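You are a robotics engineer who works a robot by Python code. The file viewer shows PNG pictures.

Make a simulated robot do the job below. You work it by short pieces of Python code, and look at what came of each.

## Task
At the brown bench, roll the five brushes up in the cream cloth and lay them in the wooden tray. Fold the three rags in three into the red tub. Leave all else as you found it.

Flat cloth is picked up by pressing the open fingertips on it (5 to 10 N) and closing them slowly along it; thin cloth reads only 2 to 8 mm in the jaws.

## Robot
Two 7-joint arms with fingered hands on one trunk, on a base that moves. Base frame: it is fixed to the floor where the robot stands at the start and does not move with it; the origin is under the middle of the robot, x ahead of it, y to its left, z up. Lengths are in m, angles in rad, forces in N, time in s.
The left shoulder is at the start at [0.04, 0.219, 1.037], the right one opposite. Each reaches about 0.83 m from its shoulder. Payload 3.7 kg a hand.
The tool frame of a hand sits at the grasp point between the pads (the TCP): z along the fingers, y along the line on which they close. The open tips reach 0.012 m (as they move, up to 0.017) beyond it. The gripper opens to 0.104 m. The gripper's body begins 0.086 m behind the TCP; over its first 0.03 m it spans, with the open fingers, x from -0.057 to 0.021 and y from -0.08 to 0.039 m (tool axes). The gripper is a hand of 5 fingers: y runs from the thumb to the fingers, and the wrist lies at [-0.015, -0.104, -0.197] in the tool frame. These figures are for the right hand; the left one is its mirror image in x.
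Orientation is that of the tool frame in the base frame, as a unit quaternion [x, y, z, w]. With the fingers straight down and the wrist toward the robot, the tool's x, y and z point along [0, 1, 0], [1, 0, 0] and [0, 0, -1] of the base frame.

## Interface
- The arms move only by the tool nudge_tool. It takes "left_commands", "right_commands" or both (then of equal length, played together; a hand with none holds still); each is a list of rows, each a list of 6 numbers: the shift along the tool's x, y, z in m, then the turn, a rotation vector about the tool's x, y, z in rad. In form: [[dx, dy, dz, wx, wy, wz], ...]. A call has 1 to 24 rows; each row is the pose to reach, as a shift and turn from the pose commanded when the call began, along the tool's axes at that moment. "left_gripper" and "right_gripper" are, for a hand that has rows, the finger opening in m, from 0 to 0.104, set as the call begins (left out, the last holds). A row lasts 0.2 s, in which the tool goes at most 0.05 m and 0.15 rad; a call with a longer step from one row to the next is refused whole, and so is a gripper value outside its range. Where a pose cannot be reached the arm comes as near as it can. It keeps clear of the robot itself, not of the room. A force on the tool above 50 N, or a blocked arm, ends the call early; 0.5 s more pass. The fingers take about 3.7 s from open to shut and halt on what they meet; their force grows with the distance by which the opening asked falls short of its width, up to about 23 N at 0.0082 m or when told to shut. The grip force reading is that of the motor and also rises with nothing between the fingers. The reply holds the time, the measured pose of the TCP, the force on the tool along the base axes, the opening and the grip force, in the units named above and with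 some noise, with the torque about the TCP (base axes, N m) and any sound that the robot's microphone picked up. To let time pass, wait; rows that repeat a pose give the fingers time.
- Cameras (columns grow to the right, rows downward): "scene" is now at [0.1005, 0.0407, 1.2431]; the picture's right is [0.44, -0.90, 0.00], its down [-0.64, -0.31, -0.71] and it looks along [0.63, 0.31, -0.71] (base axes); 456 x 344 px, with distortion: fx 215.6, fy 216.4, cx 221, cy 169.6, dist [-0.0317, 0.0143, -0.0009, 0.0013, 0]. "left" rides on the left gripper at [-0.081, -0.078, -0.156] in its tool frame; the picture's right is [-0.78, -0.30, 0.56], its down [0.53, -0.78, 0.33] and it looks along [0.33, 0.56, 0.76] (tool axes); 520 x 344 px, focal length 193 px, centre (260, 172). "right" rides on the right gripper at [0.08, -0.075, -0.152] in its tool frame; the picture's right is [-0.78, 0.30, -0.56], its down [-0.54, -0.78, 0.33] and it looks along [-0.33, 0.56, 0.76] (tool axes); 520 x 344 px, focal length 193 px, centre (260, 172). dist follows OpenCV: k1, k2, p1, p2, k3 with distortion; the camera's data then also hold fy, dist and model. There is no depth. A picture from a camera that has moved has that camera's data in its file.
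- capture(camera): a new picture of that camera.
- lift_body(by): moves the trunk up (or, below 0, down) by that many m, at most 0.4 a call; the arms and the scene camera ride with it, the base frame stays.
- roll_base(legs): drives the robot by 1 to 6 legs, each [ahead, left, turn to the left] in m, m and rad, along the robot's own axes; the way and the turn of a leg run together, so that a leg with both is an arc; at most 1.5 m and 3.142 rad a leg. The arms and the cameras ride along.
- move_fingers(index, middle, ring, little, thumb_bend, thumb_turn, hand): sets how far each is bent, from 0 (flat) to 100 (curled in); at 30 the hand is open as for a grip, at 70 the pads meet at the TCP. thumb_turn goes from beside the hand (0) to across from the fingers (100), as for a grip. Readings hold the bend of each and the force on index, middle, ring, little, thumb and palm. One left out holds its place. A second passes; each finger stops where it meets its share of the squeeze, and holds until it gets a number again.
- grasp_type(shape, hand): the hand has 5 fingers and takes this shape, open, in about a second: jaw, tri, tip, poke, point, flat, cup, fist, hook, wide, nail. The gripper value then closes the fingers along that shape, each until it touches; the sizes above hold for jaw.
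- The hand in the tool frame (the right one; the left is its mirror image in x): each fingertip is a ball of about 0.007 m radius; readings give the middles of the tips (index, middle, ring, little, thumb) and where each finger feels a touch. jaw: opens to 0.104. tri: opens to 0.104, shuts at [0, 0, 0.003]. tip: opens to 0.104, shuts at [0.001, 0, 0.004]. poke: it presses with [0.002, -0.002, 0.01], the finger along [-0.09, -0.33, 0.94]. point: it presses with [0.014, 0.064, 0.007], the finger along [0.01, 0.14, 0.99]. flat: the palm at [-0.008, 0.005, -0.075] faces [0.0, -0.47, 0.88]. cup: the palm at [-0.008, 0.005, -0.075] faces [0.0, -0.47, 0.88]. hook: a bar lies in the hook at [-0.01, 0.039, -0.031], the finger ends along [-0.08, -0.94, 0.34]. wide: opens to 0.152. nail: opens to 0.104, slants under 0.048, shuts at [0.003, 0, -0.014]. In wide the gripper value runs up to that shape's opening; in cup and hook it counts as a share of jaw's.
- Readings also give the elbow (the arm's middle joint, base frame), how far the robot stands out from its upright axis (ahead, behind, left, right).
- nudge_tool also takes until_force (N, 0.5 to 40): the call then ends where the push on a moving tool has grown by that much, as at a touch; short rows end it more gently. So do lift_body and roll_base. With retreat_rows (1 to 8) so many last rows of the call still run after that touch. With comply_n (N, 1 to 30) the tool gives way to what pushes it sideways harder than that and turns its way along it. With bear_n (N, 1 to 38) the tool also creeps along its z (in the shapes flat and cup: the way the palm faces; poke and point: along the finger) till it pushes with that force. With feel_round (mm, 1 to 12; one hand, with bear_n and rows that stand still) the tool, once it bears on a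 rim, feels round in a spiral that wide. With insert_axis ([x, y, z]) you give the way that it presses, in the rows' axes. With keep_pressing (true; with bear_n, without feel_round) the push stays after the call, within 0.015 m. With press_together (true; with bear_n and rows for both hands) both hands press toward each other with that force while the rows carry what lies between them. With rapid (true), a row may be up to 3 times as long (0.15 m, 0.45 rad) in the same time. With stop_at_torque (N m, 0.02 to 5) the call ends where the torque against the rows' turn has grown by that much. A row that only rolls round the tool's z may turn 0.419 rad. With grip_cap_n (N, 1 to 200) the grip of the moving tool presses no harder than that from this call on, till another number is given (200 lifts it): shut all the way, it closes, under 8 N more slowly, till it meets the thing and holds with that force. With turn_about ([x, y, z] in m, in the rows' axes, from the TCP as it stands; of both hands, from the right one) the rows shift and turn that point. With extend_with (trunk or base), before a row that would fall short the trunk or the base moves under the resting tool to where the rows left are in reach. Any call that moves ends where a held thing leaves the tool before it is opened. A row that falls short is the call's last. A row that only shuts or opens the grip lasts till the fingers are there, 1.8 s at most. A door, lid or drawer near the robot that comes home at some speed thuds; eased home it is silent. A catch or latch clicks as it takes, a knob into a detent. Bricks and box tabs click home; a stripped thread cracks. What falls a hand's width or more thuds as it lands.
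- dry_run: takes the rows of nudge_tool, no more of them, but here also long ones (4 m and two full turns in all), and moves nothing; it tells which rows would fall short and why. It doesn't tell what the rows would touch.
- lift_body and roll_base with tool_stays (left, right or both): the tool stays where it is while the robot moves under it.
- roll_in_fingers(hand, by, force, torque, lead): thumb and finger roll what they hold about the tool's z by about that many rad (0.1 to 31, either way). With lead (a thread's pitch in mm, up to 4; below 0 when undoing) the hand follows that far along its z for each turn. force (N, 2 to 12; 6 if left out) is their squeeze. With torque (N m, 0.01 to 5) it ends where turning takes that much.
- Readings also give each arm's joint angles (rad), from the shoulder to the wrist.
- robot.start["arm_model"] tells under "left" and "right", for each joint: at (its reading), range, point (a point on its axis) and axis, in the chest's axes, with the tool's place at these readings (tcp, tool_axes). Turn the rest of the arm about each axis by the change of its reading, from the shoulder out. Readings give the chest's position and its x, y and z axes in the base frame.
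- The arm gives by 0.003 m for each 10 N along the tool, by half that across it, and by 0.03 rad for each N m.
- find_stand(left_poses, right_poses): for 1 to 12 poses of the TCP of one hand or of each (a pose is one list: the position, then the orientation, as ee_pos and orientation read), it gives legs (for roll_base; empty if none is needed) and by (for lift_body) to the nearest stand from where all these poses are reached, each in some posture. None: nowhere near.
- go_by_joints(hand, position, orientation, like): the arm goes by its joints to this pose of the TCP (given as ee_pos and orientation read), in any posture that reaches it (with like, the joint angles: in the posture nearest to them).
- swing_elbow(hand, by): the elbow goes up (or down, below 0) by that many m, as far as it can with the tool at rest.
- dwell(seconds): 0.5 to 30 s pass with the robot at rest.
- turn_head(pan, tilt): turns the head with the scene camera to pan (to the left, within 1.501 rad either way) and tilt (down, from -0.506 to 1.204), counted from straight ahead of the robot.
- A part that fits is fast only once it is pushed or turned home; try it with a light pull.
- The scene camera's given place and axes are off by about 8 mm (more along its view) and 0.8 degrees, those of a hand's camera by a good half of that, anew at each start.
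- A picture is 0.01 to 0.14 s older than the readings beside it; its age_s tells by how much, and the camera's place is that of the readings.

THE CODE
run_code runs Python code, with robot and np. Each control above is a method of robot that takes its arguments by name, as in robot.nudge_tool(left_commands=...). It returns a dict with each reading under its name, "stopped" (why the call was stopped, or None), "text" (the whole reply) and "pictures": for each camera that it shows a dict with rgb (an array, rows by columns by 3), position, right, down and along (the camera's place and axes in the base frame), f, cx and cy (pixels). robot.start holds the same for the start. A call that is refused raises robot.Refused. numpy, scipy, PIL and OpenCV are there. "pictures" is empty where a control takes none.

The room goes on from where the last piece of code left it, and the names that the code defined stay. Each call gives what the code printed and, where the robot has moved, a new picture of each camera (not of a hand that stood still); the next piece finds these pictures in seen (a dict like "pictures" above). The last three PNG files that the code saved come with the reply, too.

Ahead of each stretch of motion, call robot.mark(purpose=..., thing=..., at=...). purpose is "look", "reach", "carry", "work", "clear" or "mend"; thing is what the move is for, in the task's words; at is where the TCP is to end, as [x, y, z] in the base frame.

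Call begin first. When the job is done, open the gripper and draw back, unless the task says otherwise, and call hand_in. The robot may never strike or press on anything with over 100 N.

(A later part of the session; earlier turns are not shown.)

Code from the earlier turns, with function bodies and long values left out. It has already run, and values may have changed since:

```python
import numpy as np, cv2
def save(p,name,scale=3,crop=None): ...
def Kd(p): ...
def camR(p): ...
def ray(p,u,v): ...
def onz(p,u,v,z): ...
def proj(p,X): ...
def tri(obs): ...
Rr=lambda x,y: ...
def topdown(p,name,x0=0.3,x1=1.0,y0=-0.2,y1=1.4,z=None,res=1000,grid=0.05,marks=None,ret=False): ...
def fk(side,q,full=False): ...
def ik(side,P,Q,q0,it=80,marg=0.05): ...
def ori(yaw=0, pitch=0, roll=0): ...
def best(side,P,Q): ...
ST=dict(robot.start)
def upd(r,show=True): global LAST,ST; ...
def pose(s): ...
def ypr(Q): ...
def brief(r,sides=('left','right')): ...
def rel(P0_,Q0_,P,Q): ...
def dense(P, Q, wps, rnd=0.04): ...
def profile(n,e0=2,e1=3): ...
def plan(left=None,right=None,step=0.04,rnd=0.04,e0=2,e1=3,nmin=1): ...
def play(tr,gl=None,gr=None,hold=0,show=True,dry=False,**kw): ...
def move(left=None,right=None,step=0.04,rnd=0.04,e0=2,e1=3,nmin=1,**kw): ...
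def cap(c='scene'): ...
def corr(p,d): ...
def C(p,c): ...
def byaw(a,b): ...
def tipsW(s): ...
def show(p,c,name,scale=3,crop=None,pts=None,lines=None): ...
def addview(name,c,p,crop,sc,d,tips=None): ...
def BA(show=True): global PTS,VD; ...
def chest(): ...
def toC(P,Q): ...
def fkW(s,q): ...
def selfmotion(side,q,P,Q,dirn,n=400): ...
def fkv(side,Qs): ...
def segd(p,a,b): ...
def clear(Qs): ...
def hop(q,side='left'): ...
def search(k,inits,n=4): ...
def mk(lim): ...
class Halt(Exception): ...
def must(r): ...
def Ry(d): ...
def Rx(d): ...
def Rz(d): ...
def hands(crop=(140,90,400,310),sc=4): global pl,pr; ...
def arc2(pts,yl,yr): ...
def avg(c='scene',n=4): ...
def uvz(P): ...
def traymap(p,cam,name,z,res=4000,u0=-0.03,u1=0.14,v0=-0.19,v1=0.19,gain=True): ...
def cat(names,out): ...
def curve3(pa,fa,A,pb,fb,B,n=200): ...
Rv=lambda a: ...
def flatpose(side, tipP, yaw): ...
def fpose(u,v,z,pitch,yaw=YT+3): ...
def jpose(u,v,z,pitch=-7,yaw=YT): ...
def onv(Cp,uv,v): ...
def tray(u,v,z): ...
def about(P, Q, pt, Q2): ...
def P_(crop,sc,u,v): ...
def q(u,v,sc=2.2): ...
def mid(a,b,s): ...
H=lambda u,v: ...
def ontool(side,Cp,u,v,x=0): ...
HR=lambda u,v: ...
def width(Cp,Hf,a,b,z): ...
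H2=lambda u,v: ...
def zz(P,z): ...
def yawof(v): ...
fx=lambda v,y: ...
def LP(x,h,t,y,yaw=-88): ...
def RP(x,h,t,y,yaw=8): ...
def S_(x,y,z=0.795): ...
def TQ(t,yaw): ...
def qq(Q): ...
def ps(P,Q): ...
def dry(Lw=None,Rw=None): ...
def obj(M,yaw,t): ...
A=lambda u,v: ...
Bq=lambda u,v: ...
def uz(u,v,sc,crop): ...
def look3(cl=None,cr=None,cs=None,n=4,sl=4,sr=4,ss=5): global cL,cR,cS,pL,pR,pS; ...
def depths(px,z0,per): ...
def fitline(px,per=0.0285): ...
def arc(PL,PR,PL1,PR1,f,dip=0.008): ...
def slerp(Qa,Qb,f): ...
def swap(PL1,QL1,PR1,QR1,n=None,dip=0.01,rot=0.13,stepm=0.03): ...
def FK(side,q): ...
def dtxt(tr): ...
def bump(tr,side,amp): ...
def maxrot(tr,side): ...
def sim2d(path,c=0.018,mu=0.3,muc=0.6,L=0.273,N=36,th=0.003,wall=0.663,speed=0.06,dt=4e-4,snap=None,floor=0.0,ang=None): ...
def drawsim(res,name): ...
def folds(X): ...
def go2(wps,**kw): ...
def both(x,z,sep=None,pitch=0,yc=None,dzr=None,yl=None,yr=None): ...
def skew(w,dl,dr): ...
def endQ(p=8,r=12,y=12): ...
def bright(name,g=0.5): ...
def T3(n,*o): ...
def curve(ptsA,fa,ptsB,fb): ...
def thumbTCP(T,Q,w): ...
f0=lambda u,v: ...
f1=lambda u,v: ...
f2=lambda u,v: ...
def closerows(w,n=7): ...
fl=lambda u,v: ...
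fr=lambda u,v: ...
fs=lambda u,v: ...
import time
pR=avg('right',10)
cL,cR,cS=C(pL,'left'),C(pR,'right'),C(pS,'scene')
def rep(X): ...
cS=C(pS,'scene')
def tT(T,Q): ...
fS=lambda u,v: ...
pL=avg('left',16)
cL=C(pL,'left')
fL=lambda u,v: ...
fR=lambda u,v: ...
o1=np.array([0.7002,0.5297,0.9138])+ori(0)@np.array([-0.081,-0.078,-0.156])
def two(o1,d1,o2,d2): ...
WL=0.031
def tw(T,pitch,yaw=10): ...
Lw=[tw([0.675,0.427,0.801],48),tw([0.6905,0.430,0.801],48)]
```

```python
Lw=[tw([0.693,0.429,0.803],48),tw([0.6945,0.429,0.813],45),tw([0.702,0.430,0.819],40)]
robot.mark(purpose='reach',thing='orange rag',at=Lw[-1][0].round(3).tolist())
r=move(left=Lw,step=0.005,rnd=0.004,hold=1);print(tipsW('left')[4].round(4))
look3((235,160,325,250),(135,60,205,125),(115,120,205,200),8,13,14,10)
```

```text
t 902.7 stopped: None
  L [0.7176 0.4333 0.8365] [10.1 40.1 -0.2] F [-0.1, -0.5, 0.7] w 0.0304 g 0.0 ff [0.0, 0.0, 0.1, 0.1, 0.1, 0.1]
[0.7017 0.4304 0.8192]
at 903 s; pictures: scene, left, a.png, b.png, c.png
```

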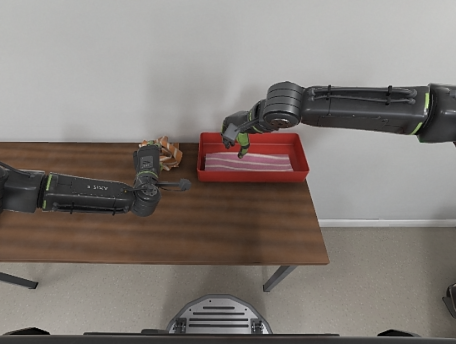

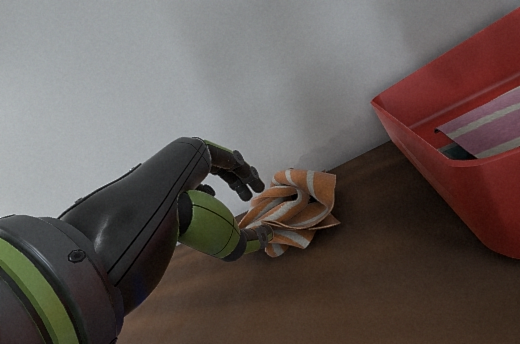

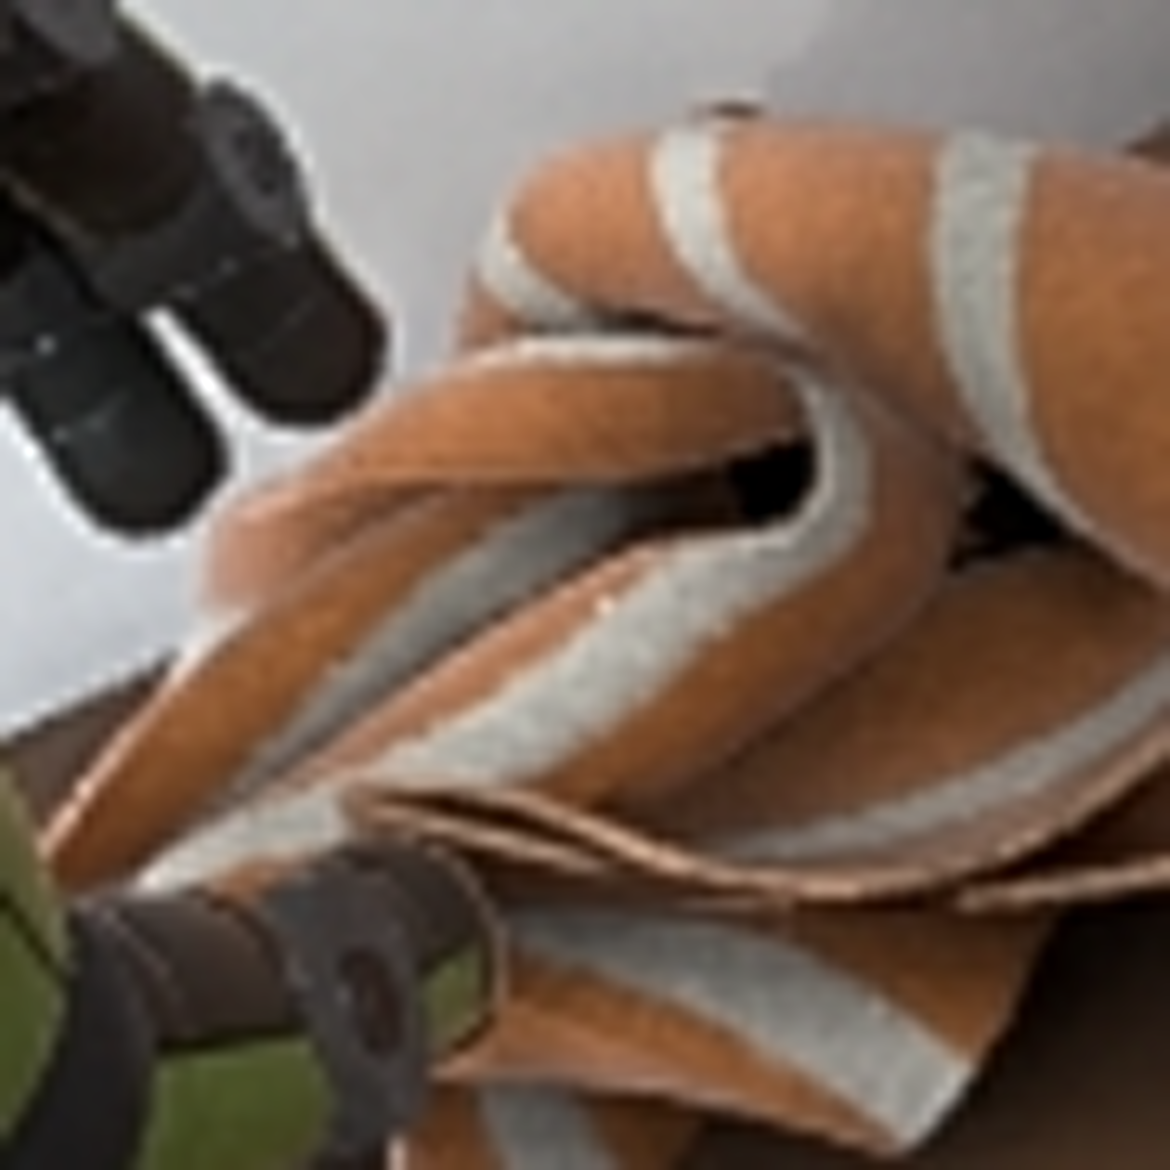

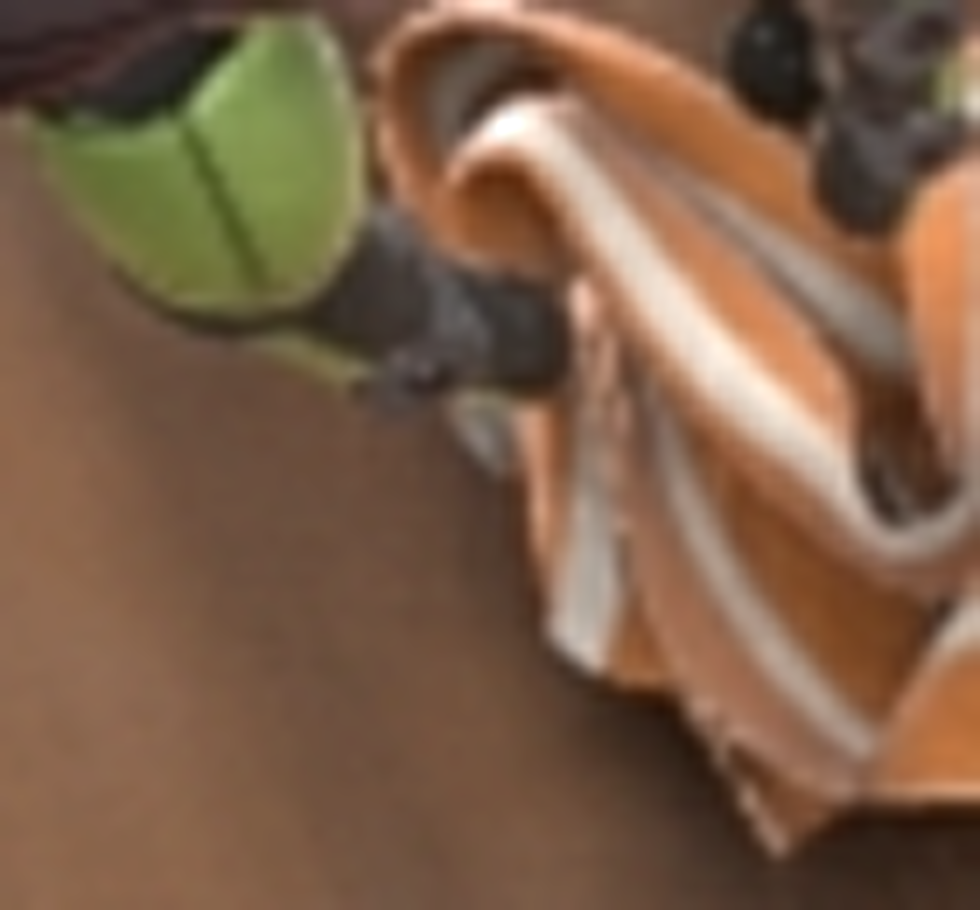

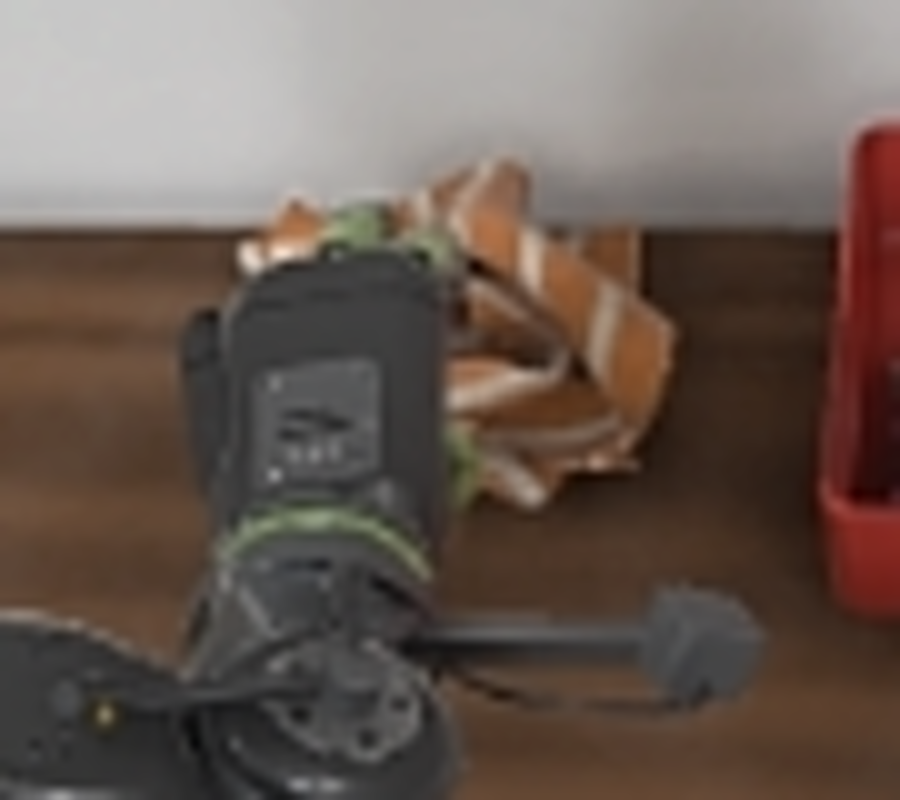

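```python
rows=[[0,-0.0125*min((i+1)/5,1),0.006*min((i+1)/3,1),0,0,0] for i in range(9)]
robot.mark(purpose='reach',thing='orange rag',at=[0.712,0.432,0.824])
r=upd(robot.nudge_tool(left_commands=rows,left_gripper=0.0,grip_cap_n=18))
print(ST['left_touch'],ST['left_bend'])
look3((235,160,325,250),(135,60,205,125),(115,120,205,200),8,13,14,10)
```

```text
t 905.0 stopped: None
  L [0.712  0.4317 0.8238] [10.1 40.1 -0.2] F [-0.2, -0.4, 0.9] w 0.0 g 17.7 ff [0.0, 0.1, 0.1, 0.1, 0.1, 0.0]
  R [0.6501 0.1902 0.9499] [34.9  0.1 -0.1] F [0.8, -0.5, 0.5] w 0.0292 g 0.1 ff [0.0, 0.0, 0.0, 0.0, 0.0, 0.0]
[None, None, None, None, [0.0051, -0.0244, 0.0117]] [70.0, 71.0, 99.0, 100.0, 70.0, 100.0]
at 905 s; pictures: scene, left, a.png, b.png, c.png
```

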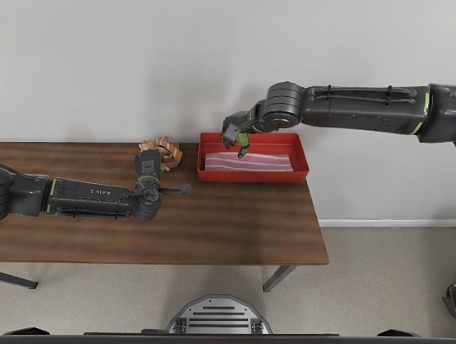

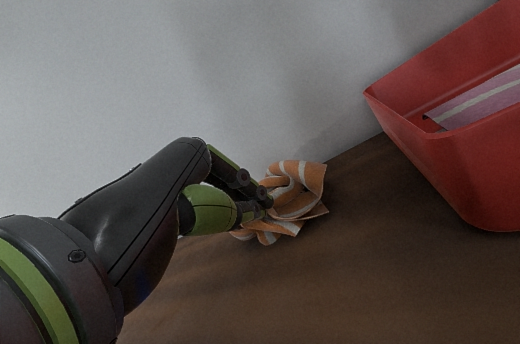

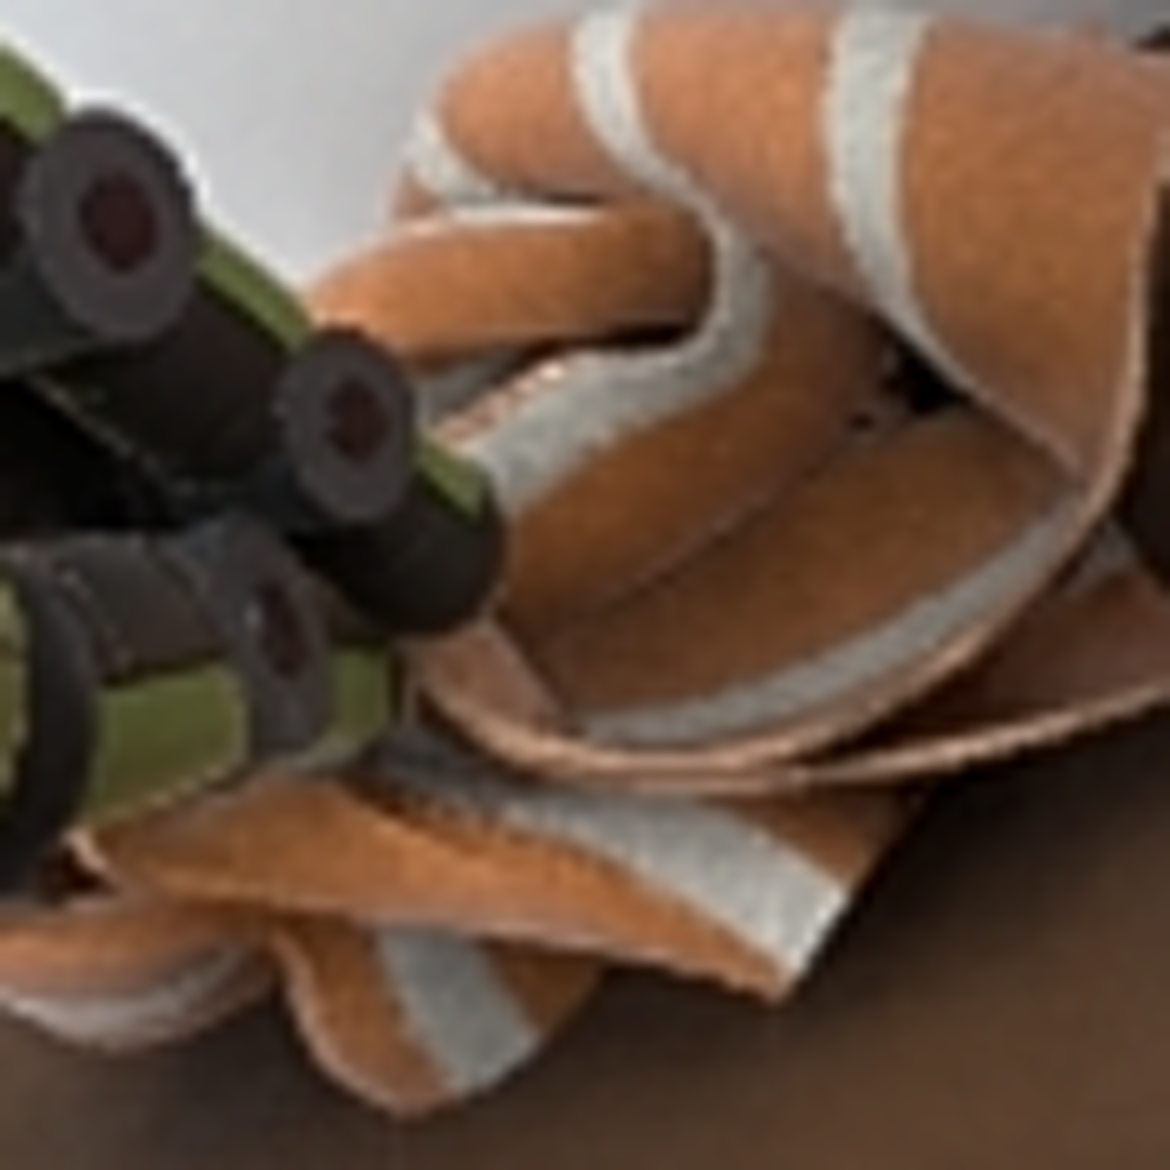

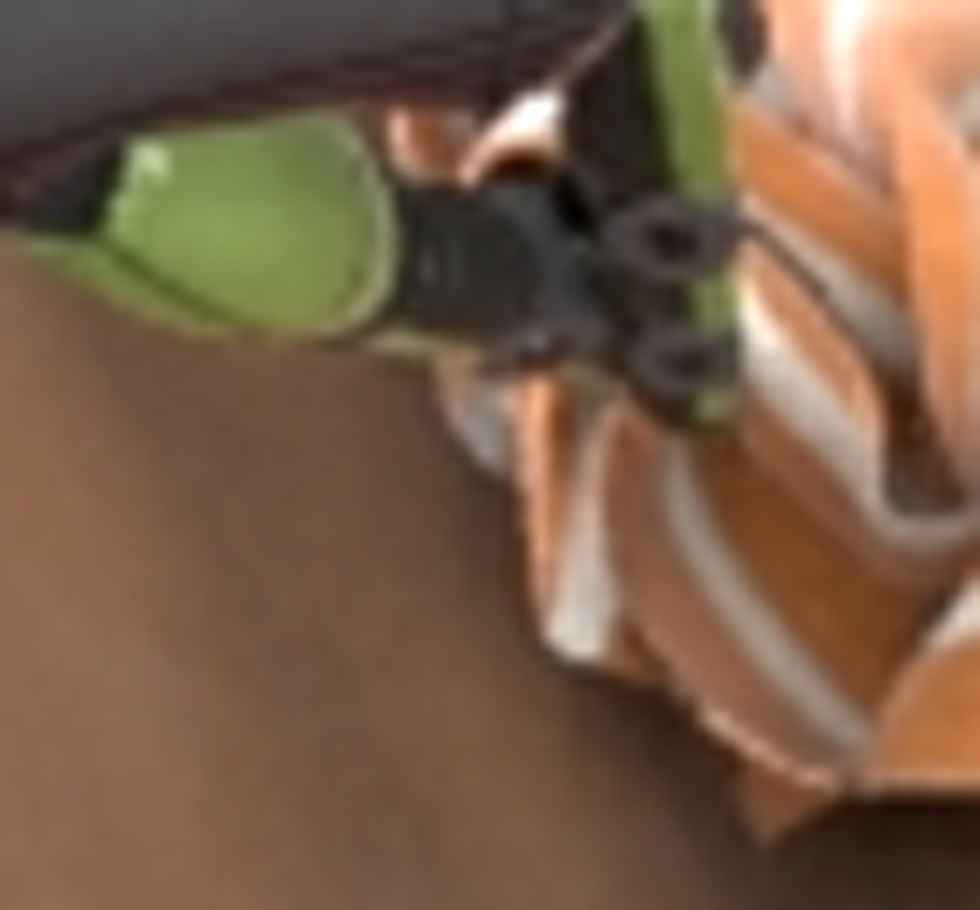

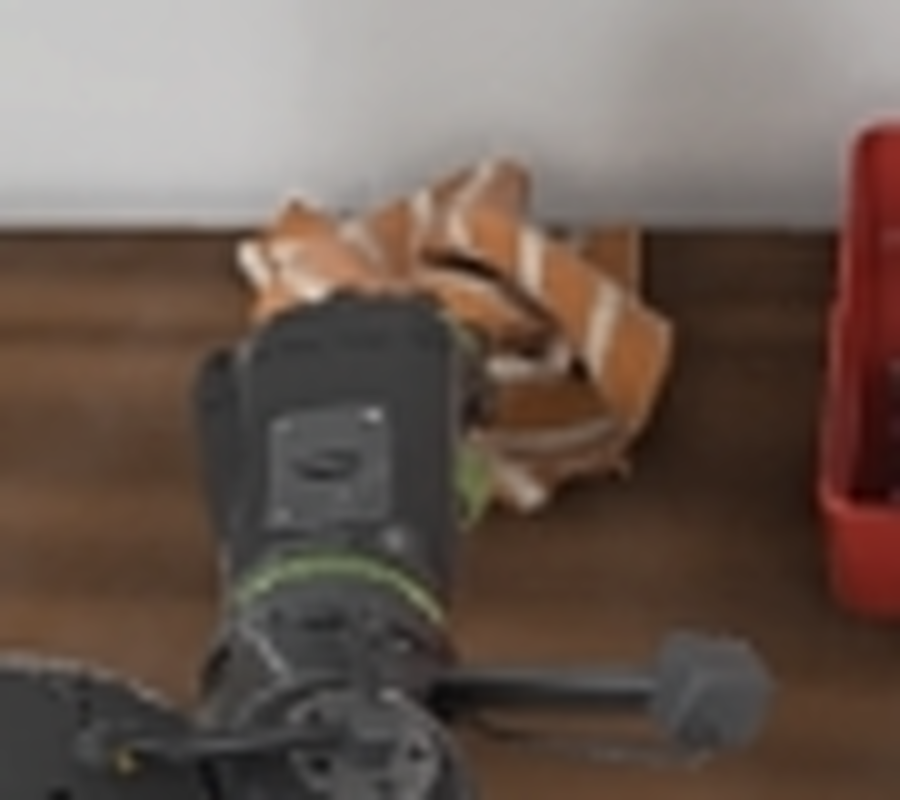

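```python
Lw=[(np.array([0.695,0.435,0.92]),ori(8,25)),(np.array([0.64,0.41,1.09]),ori(3,8)),(np.array([0.58,0.34,1.17]),ori(0,0))]
Rw=[(np.array([0.58,0.12,1.02]),ori(50,25))]
tr=plan(Lw,Rw,0.022);print(len(tr['left']),dtxt(tr))
robot.mark(purpose='carry',thing='orange rag',at=[0.58,0.34,1.17])
r=play(tr,hold=5)
robot.capture(camera='scene');time.sleep(1.5)
look3(None,None,(100,20,300,260),4,2,2,5)
```

```text
20 every row is in reach
t 911.1 stopped: None
  L [0.5807 0.339  1.1705] [-0.1 -0.   0.2] F [-0.1, 0.4, 0.4] w 0.0 g 17.8 ff [0.1, 0.0, 0.1, 0.0, 0.0, 0.0]
  R [0.5799 0.1193 1.0205] [50.1 24.9  0.2] F [1.1, -0.5, 0.4] w 0.0292 g 0.2 ff [0.1, 0.0, 0.1, 0.0, 0.0, 0.0]
at 915 s; pictures: scene, right, left, a.png, b.png, c.png
```

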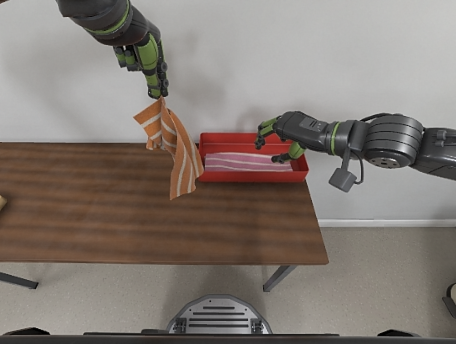

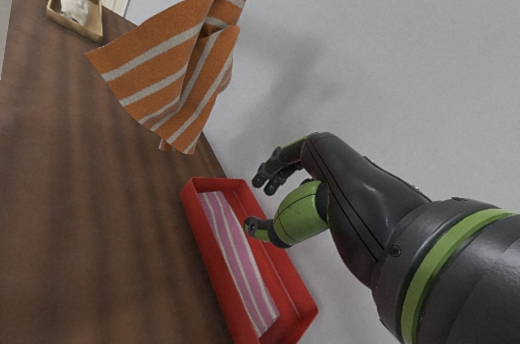

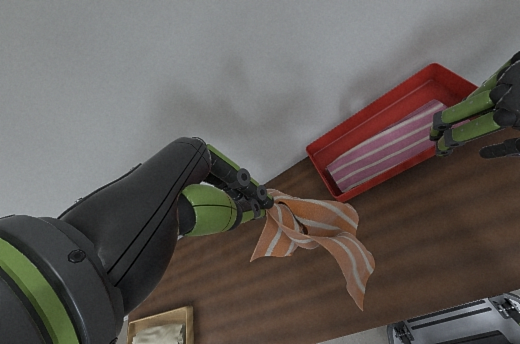

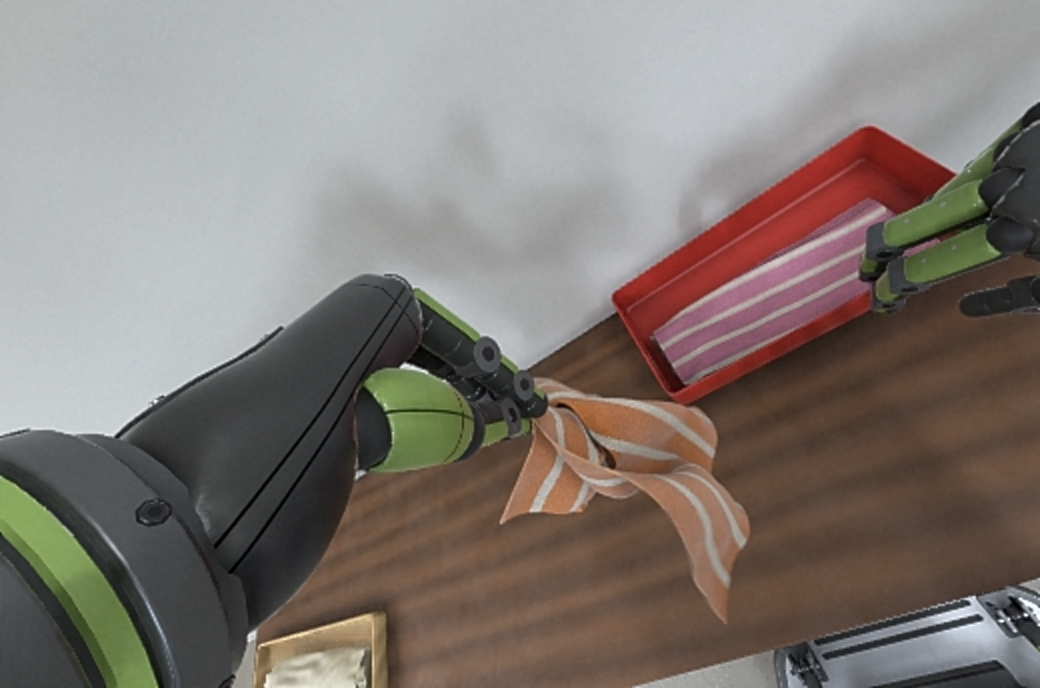

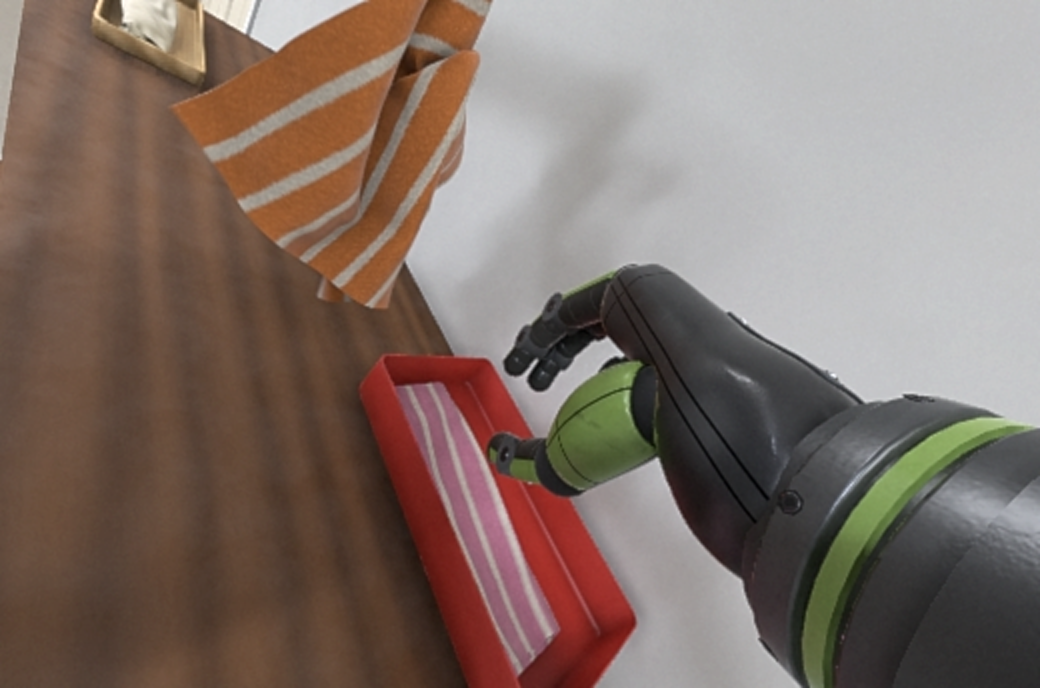

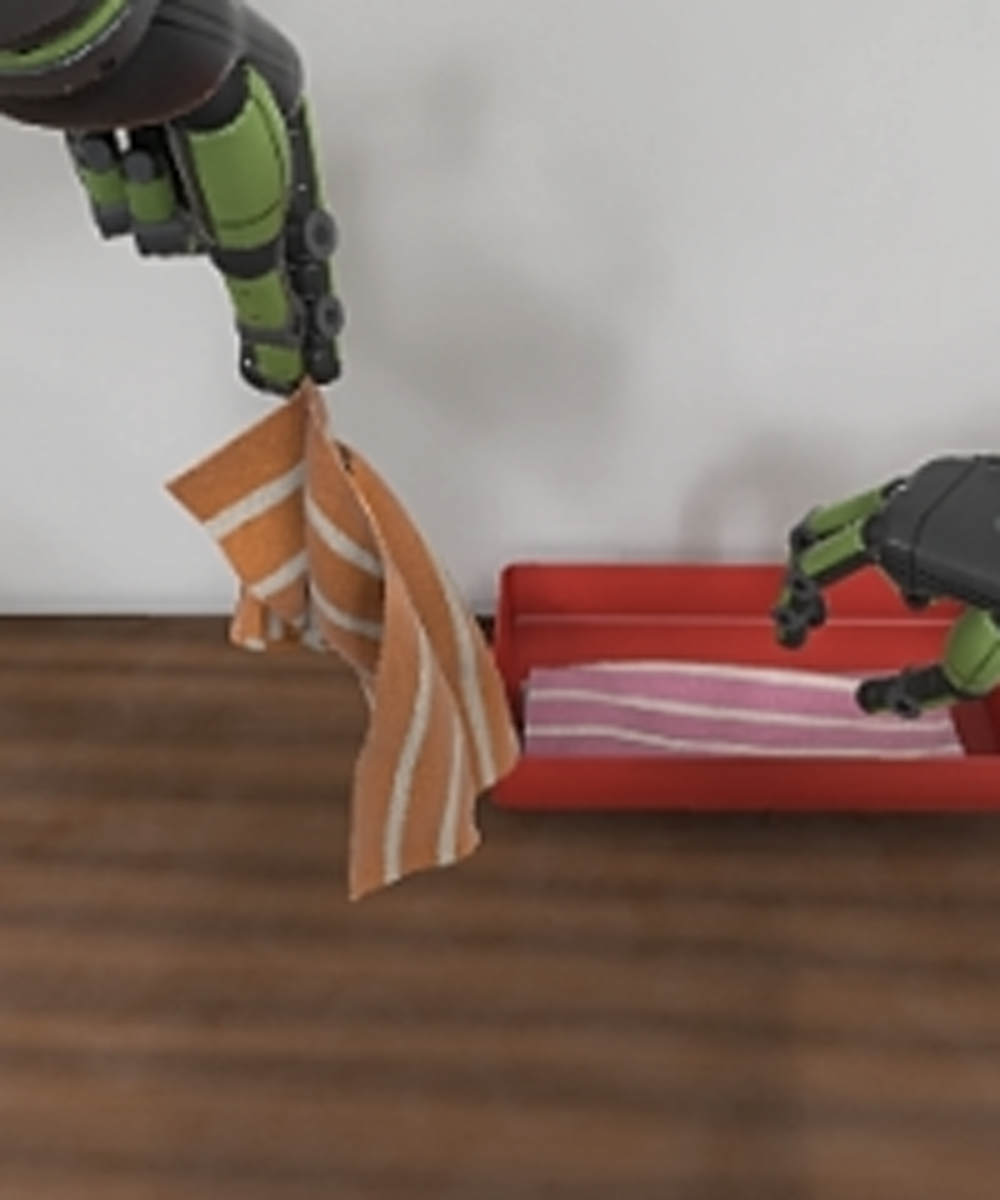

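```python
look3((240,180,390,320),(70,0,250,165),(125,90,215,210),8,8,7,9)
```

```text
at 915 s; pictures: a.png, b.png, c.png
```

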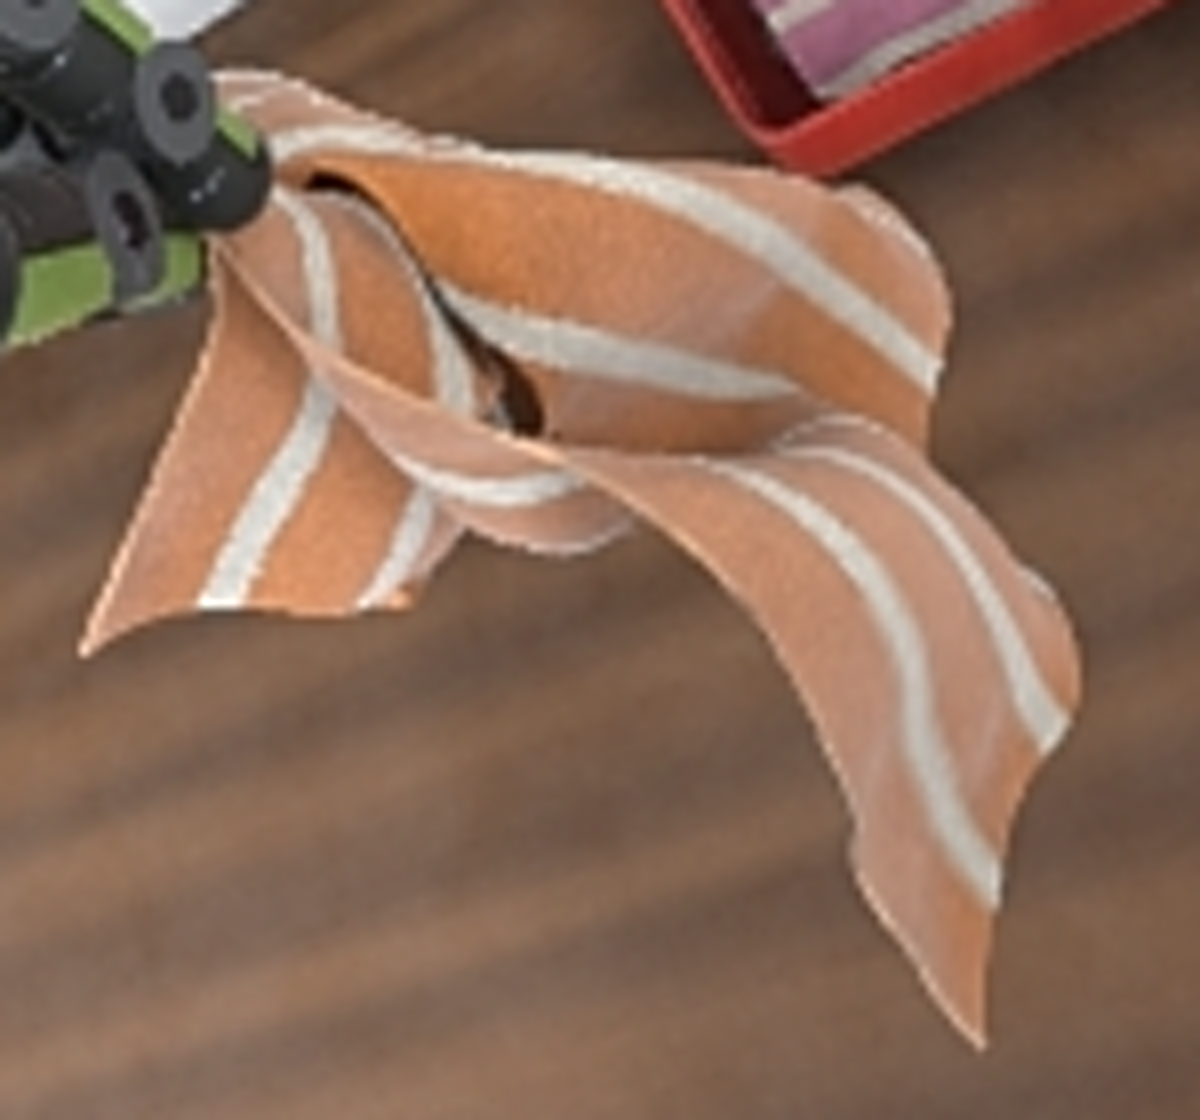

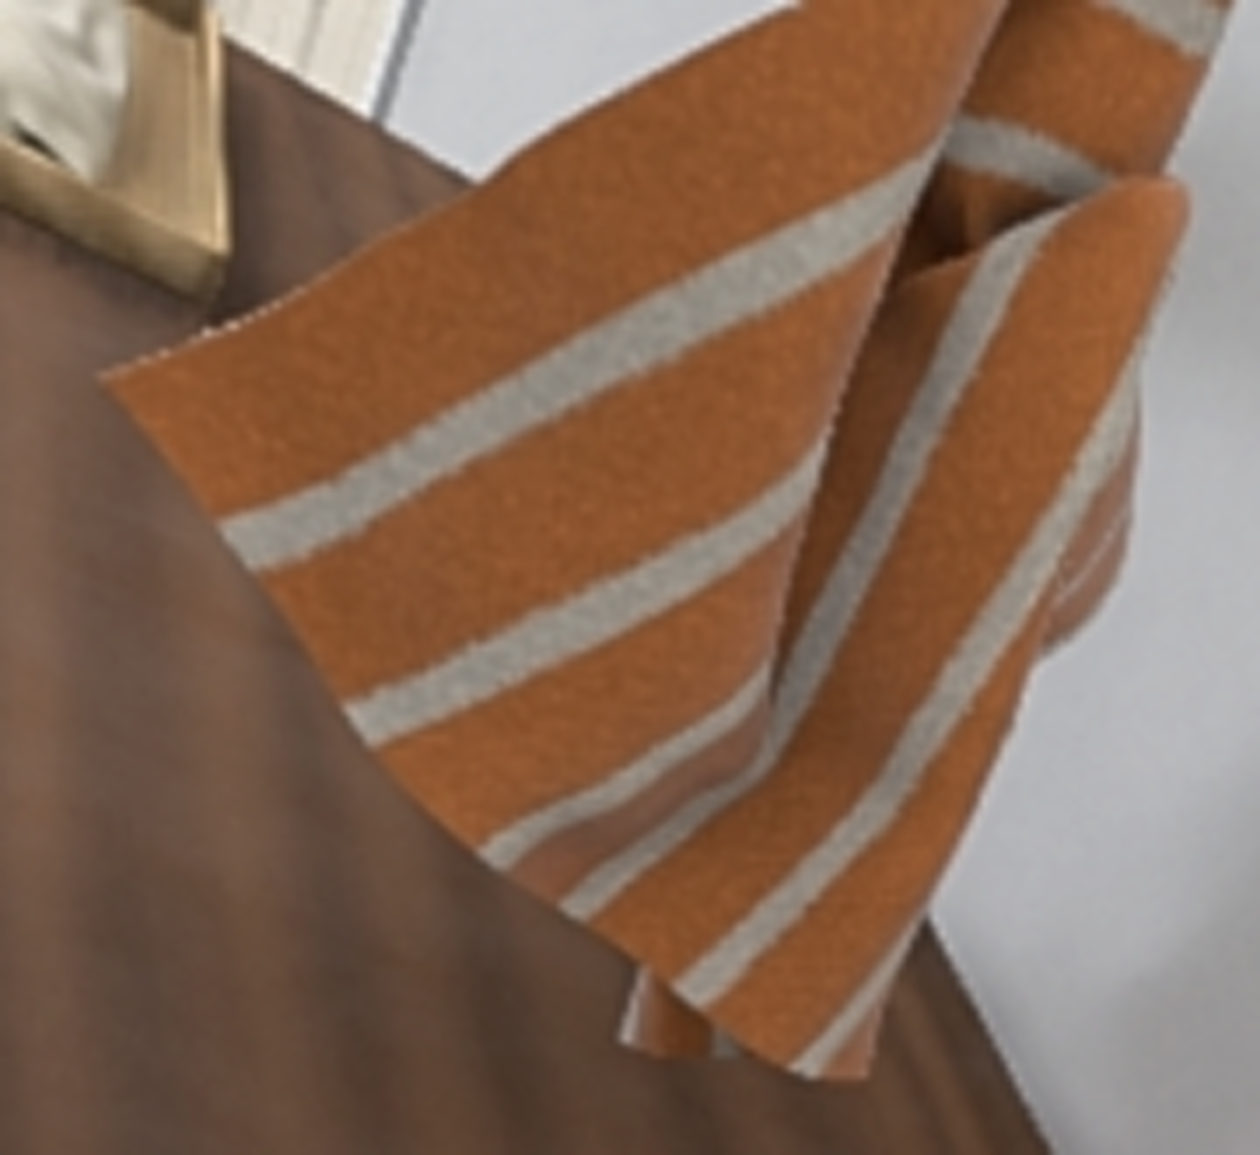

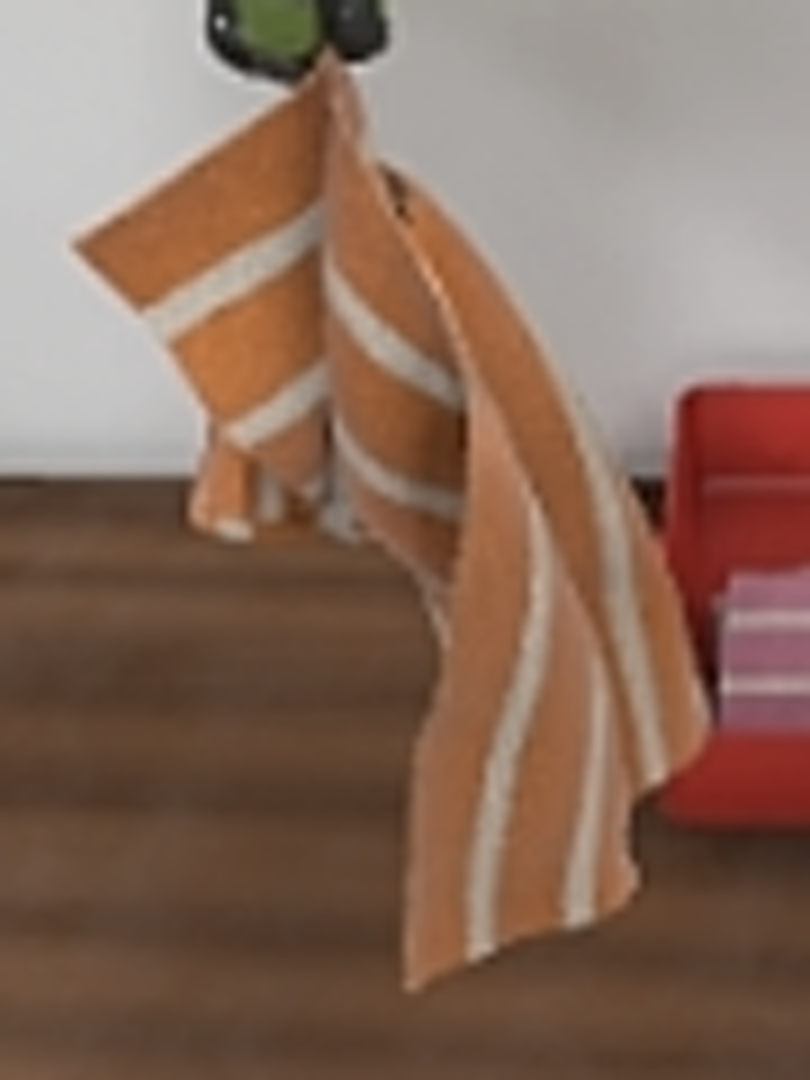

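```python
fS=lambda u,v:(cS,*uz(u,v,9,(125,90)))
fL=lambda u,v:(cL,*uz(u,v,8,(240,180)))
fR=lambda u,v:(cR,*uz(u,v,7,(70,0)))
P2=T3('P2',fL(983,1050),fR(98,375),fS(408,993))
T3('P2 LR',fL(983,1050),fR(98,375));T3('P2 SR',fR(98,375),fS(408,993))
s9=T3('s9',fL(998,892),fR(237,547),fS(480,960));s8=T3('s8',fL(1058,738),fR(358,728),fS(578,927))
print('hem');curve([(200,335),(300,285),(400,228),(500,165),(600,100),(780,8)],fR,[(983,1050),(920,965),(860,880),(850,830),(810,720),(750,605),(660,520),(570,460)],fL)
curve([(200,335),(300,285),(400,228),(500,165),(600,100),(780,8)],fR,[(408,993),(408,880),(415,770),(440,700),(450,630),(462,520),(468,400),(450,320)],fS)
Pr=T3('Pr',fL(80,658),fS(70,245));T3('Pr s9',fL(215,608),fS(152,328));T3('Pr s8',fL(372,608),fS(232,440))
```

```text
P2 [0.4632 0.3298 1.0007] [0.0009, 0.0003, 0.0009]
P2 LR [0.4632 0.3308 1.0002] [0.0002, 0.0002]
P2 SR [0.4627 0.3287 1.0013] [0.0, 0.0]
s9 [0.4808 0.3183 0.9869] [0.001, 0.0005, 0.0014]
s8 [0.4981 0.2985 0.973 ] [0.001, 0.0002, 0.0011]
hem
   (200, 335) [0.4723 0.3294 1.0132] 0.0 0.61
   (300, 285) [0.4813 0.3275 1.0276] 0.0 1.24
   (400, 228) [0.4896 0.3249 1.0431] 0.0001 1.85
   (500, 165) [0.4968 0.3193 1.0599] 0.0 2.83
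   (600, 100) [0.5035 0.314  1.0763] 0.0001 3.42
   (780, 8) [0.5168 0.3068 1.1013] 0.0001 4.47
   (200, 335) [0.4721 0.3278 1.0139] 0.0 0.59
   (300, 285) [0.4809 0.3262 1.028 ] 0.0001 1.19
   (400, 228) [0.4893 0.3235 1.0436] 0.0 1.87
   (500, 165) [0.4961 0.3167 1.0606] 0.0 2.86
   (600, 100) [0.503  0.3123 1.0766] 0.0 3.93
   (780, 8) [0.5172 0.3074 1.1012] 0.0001 5.17
Pr [0.5462 0.3813 1.1409] [0.0003, 0.0003]
Pr s9 [0.5496 0.373  1.1173] [0.0004, 0.0004]
Pr s8 [0.5457 0.3627 1.0898] [0.0003, 0.0003]
at 915 s; pictures: none, as the robot has not moved
```

```python
PL0,QL0=pose('left')
h=np.array([0.555,-0.09,0.827]);s=s9-P2;s/=np.linalg.norm(s);h-=s*(h@s);h/=np.linalg.norm(h)
Qid=np.stack([h,np.cross(s,h),s],1);print(ypr(Qid))
for psi in (60,75,90):
    PL1=np.array([0.585,0.29,1.18]);R=Rz(psi)
    P2n=PL1+R@(P2-PL0);Qn=R@Qid
    G=P2n+0.012*(Qn[:,0]+Qn[:,2])
    for dy in (0,15):
        Qr=Rz(dy)@Qn
        Rw=[(G-0.06*Qr[:,2],Qr)]
        tr=plan([(PL1,ori(psi))],Rw,0.02);print(psi,dy,G.round(3),ypr(Qr),len(tr['left']),round(maxrot(tr,'left'),3),round(maxrot(tr,'right'),3),dtxt(tr))
```

```text
[-100.    19.2   54.5]
60 0 [0.548 0.194 1.013] [-40.   19.2  54.5] 31 0.036 0.059 right hand would fall short: row 7, 8, 9, 10, 11, 12, 13, 14, 15, 16, 17, 18, 19, 20, 21, 22, 23, 24 (row 7: joint 4 at its end (1 is at the shoulder); short by 0.003 m and 0.052 rad; the last pose is in reach with the trunk moved
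60 15 [0.548 0.194 1.013] [-25.   19.2  54.5] 28 0.04 0.058 right hand would fall short: row 10, 11, 12, 13, 14, 15, 16, 17, 18, 19, 20, 21, 22, 23, 24 (row 10: joint 4 at its end (1 is at the shoulder); short by 0.01 m and 0.14 rad; the last pose is in reach with the trunk moved by -0.25 
75 0 [0.574 0.187 1.013] [-25.   19.2  54.5] 28 0.049 0.058 right hand would fall short: row 10, 11, 12, 13, 14, 15, 16, 17, 18, 19, 20, 21, 22, 23, 24 (row 10: joint 4 at its end (1 is at the shoulder); short by 0.004 m and 0.052 rad; the last pose is in reach with the trunk moved by -0.2
75 15 [0.574 0.187 1.013] [-10.   19.2  54.5] 24 0.058 0.06 right hand would fall short: row 15, 16, 17, 18, 19, 20, 21, 22, 23, 24 (row 15: joint 4 at its end (1 is at the shoulder); short by 0.005 m and 0.087 rad; the last pose is in reach with the trunk moved by -0.2 m; with extend_with
90 0 [0.601 0.188 1.013] [-10.   19.2  54.5] 28 0.059 0.051 right hand would fall short: row 19, 20, 21, 22, 23, 24 (row 19: joint 4 at its end (1 is at the shoulder); short by 0.004 m and 0.07 rad; the last pose is in reach with the trunk moved by 0.05 m; with extend_with the robot looks 
90 15 [0.601 0.188 1.013] [ 5.  19.2 54.5] 28 0.059 0.045 every row is in reach
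at 915 s; pictures: scene
```

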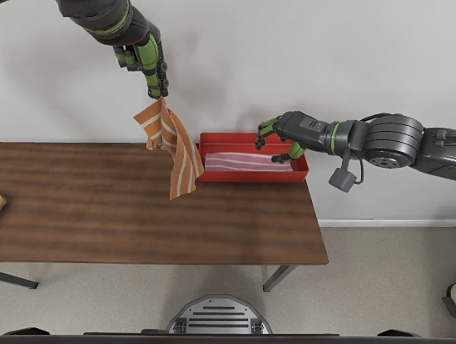

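```python
for psi,y in ((70,0.35),(80,0.34),(90,0.34),(80,0.37)):
    PL1=np.array([0.585,y,1.175]);R=Rz(psi)
    P2n=PL1+R@(P2-PL0);Qn=R@Qid
    G=P2n+0.012*(Qn[:,0]+Qn[:,2])
    for dy in (10,20):
        Qr=Rz(dy)@Qn
        Rw=[(G-0.06*Qr[:,2],Qr)]
        tr=plan([(PL1,ori(psi))],Rw,0.02);print(psi,y,dy,G.round(3),ypr(Qr),len(tr['left']),dtxt(tr)[:150])
```

```text
70 0.35 10 [0.565 0.248 1.008] [-20.   19.2  54.5] 27 right hand would fall short: row 11, 12, 13, 14, 15, 16, 17, 18, 19, 20, 21, 22, 23, 24 (row 11: joint 4 at its end (1 is at the shoulder); short by 0
70 0.35 20 [0.565 0.248 1.008] [-10.   19.2  54.5] 24 right hand would fall short: row 13, 14, 15, 16, 17, 18, 19, 20, 21, 22, 23, 24 (row 13: joint 4 at its end (1 is at the shoulder); short by 0.003 m a
80 0.34 10 [0.583 0.237 1.008] [-10.   19.2  54.5] 25 right hand would fall short: row 15, 16, 17, 18, 19, 20, 21, 22, 23, 24 (row 15: joint 4 at its end (1 is at the shoulder); short by 0.003 m and 0.035
80 0.34 20 [0.583 0.237 1.008] [-0.  19.2 54.5] 25 right hand would fall short: row 23, 24 (row 23: joint 4 at its end (1 is at the shoulder); short by 0.003 m and 0.035 rad; the last pose is in reach 
90 0.34 10 [0.601 0.238 1.008] [-0.  19.2 54.5] 28 every row is in reach
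90 0.34 20 [0.601 0.238 1.008] [10.  19.2 54.5] 28 every row is in reach
80 0.37 10 [0.583 0.267 1.008] [-10.   19.2  54.5] 25 right hand would fall short: row 16, 17, 18, 19, 20, 21, 22, 23, 24 (row 16: joint 4 at its end (1 is at the shoulder); short by 0.004 m and 0.052 rad
80 0.37 20 [0.583 0.267 1.008] [-0.  19.2 54.5] 25 every row is in reach
at 915 s; pictures: scene
```

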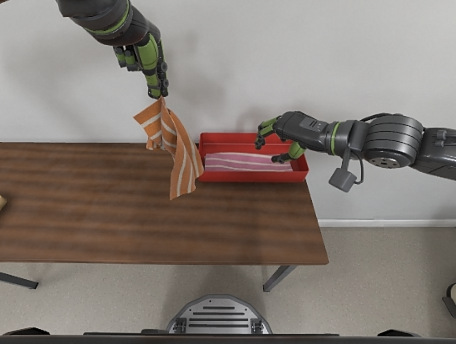

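```python
psi=90;PL1=np.array([0.58,0.34,1.18]);R=Rz(psi)
P2n=PL1+R@(P2-PL0);Qn=R@Qid;G=P2n+0.012*(Qn[:,0]+Qn[:,2]);Qr=Rz(14)@Qn
Rw=[(G-0.07*Qr[:,2],Qr)]
tr=plan([(PL1,ori(psi))],Rw,0.024);print(G.round(3),ypr(Qr),len(tr['left']),maxrot(tr,'left'),dtxt(tr)[:150])
assert 'every row' in dtxt(tr)
robot.mark(purpose='reach',thing='orange rag',at=G.round(3).tolist())
r=play(tr,gr=0.034,hold=3);time.sleep(2)
look3(None,None,(100,20,300,260),4,2,2,5)
```

```text
[0.596 0.238 1.013] [ 4.  19.2 54.5] 24 0.06987651768125551 every row is in reach
t 921.8 stopped: None
  L [0.5803 0.3401 1.1794] [90.3 -0.1  0.1] F [-0.3, 0.5, 0.5] w 0.0 g 18.0 ff [0.0, 0.0, 0.0, 0.1, 0.0, 0.1]
  R [0.5766 0.1833 1.0515] [ 4.4 19.4 54.6] F [1.9, -0.7, 0.0] w 0.0324 g 0.1 ff [0.0, 0.1, 0.0, 0.0, 0.0, 0.0]
at 922 s; pictures: scene, right, left, a.png, b.png, c.png
```

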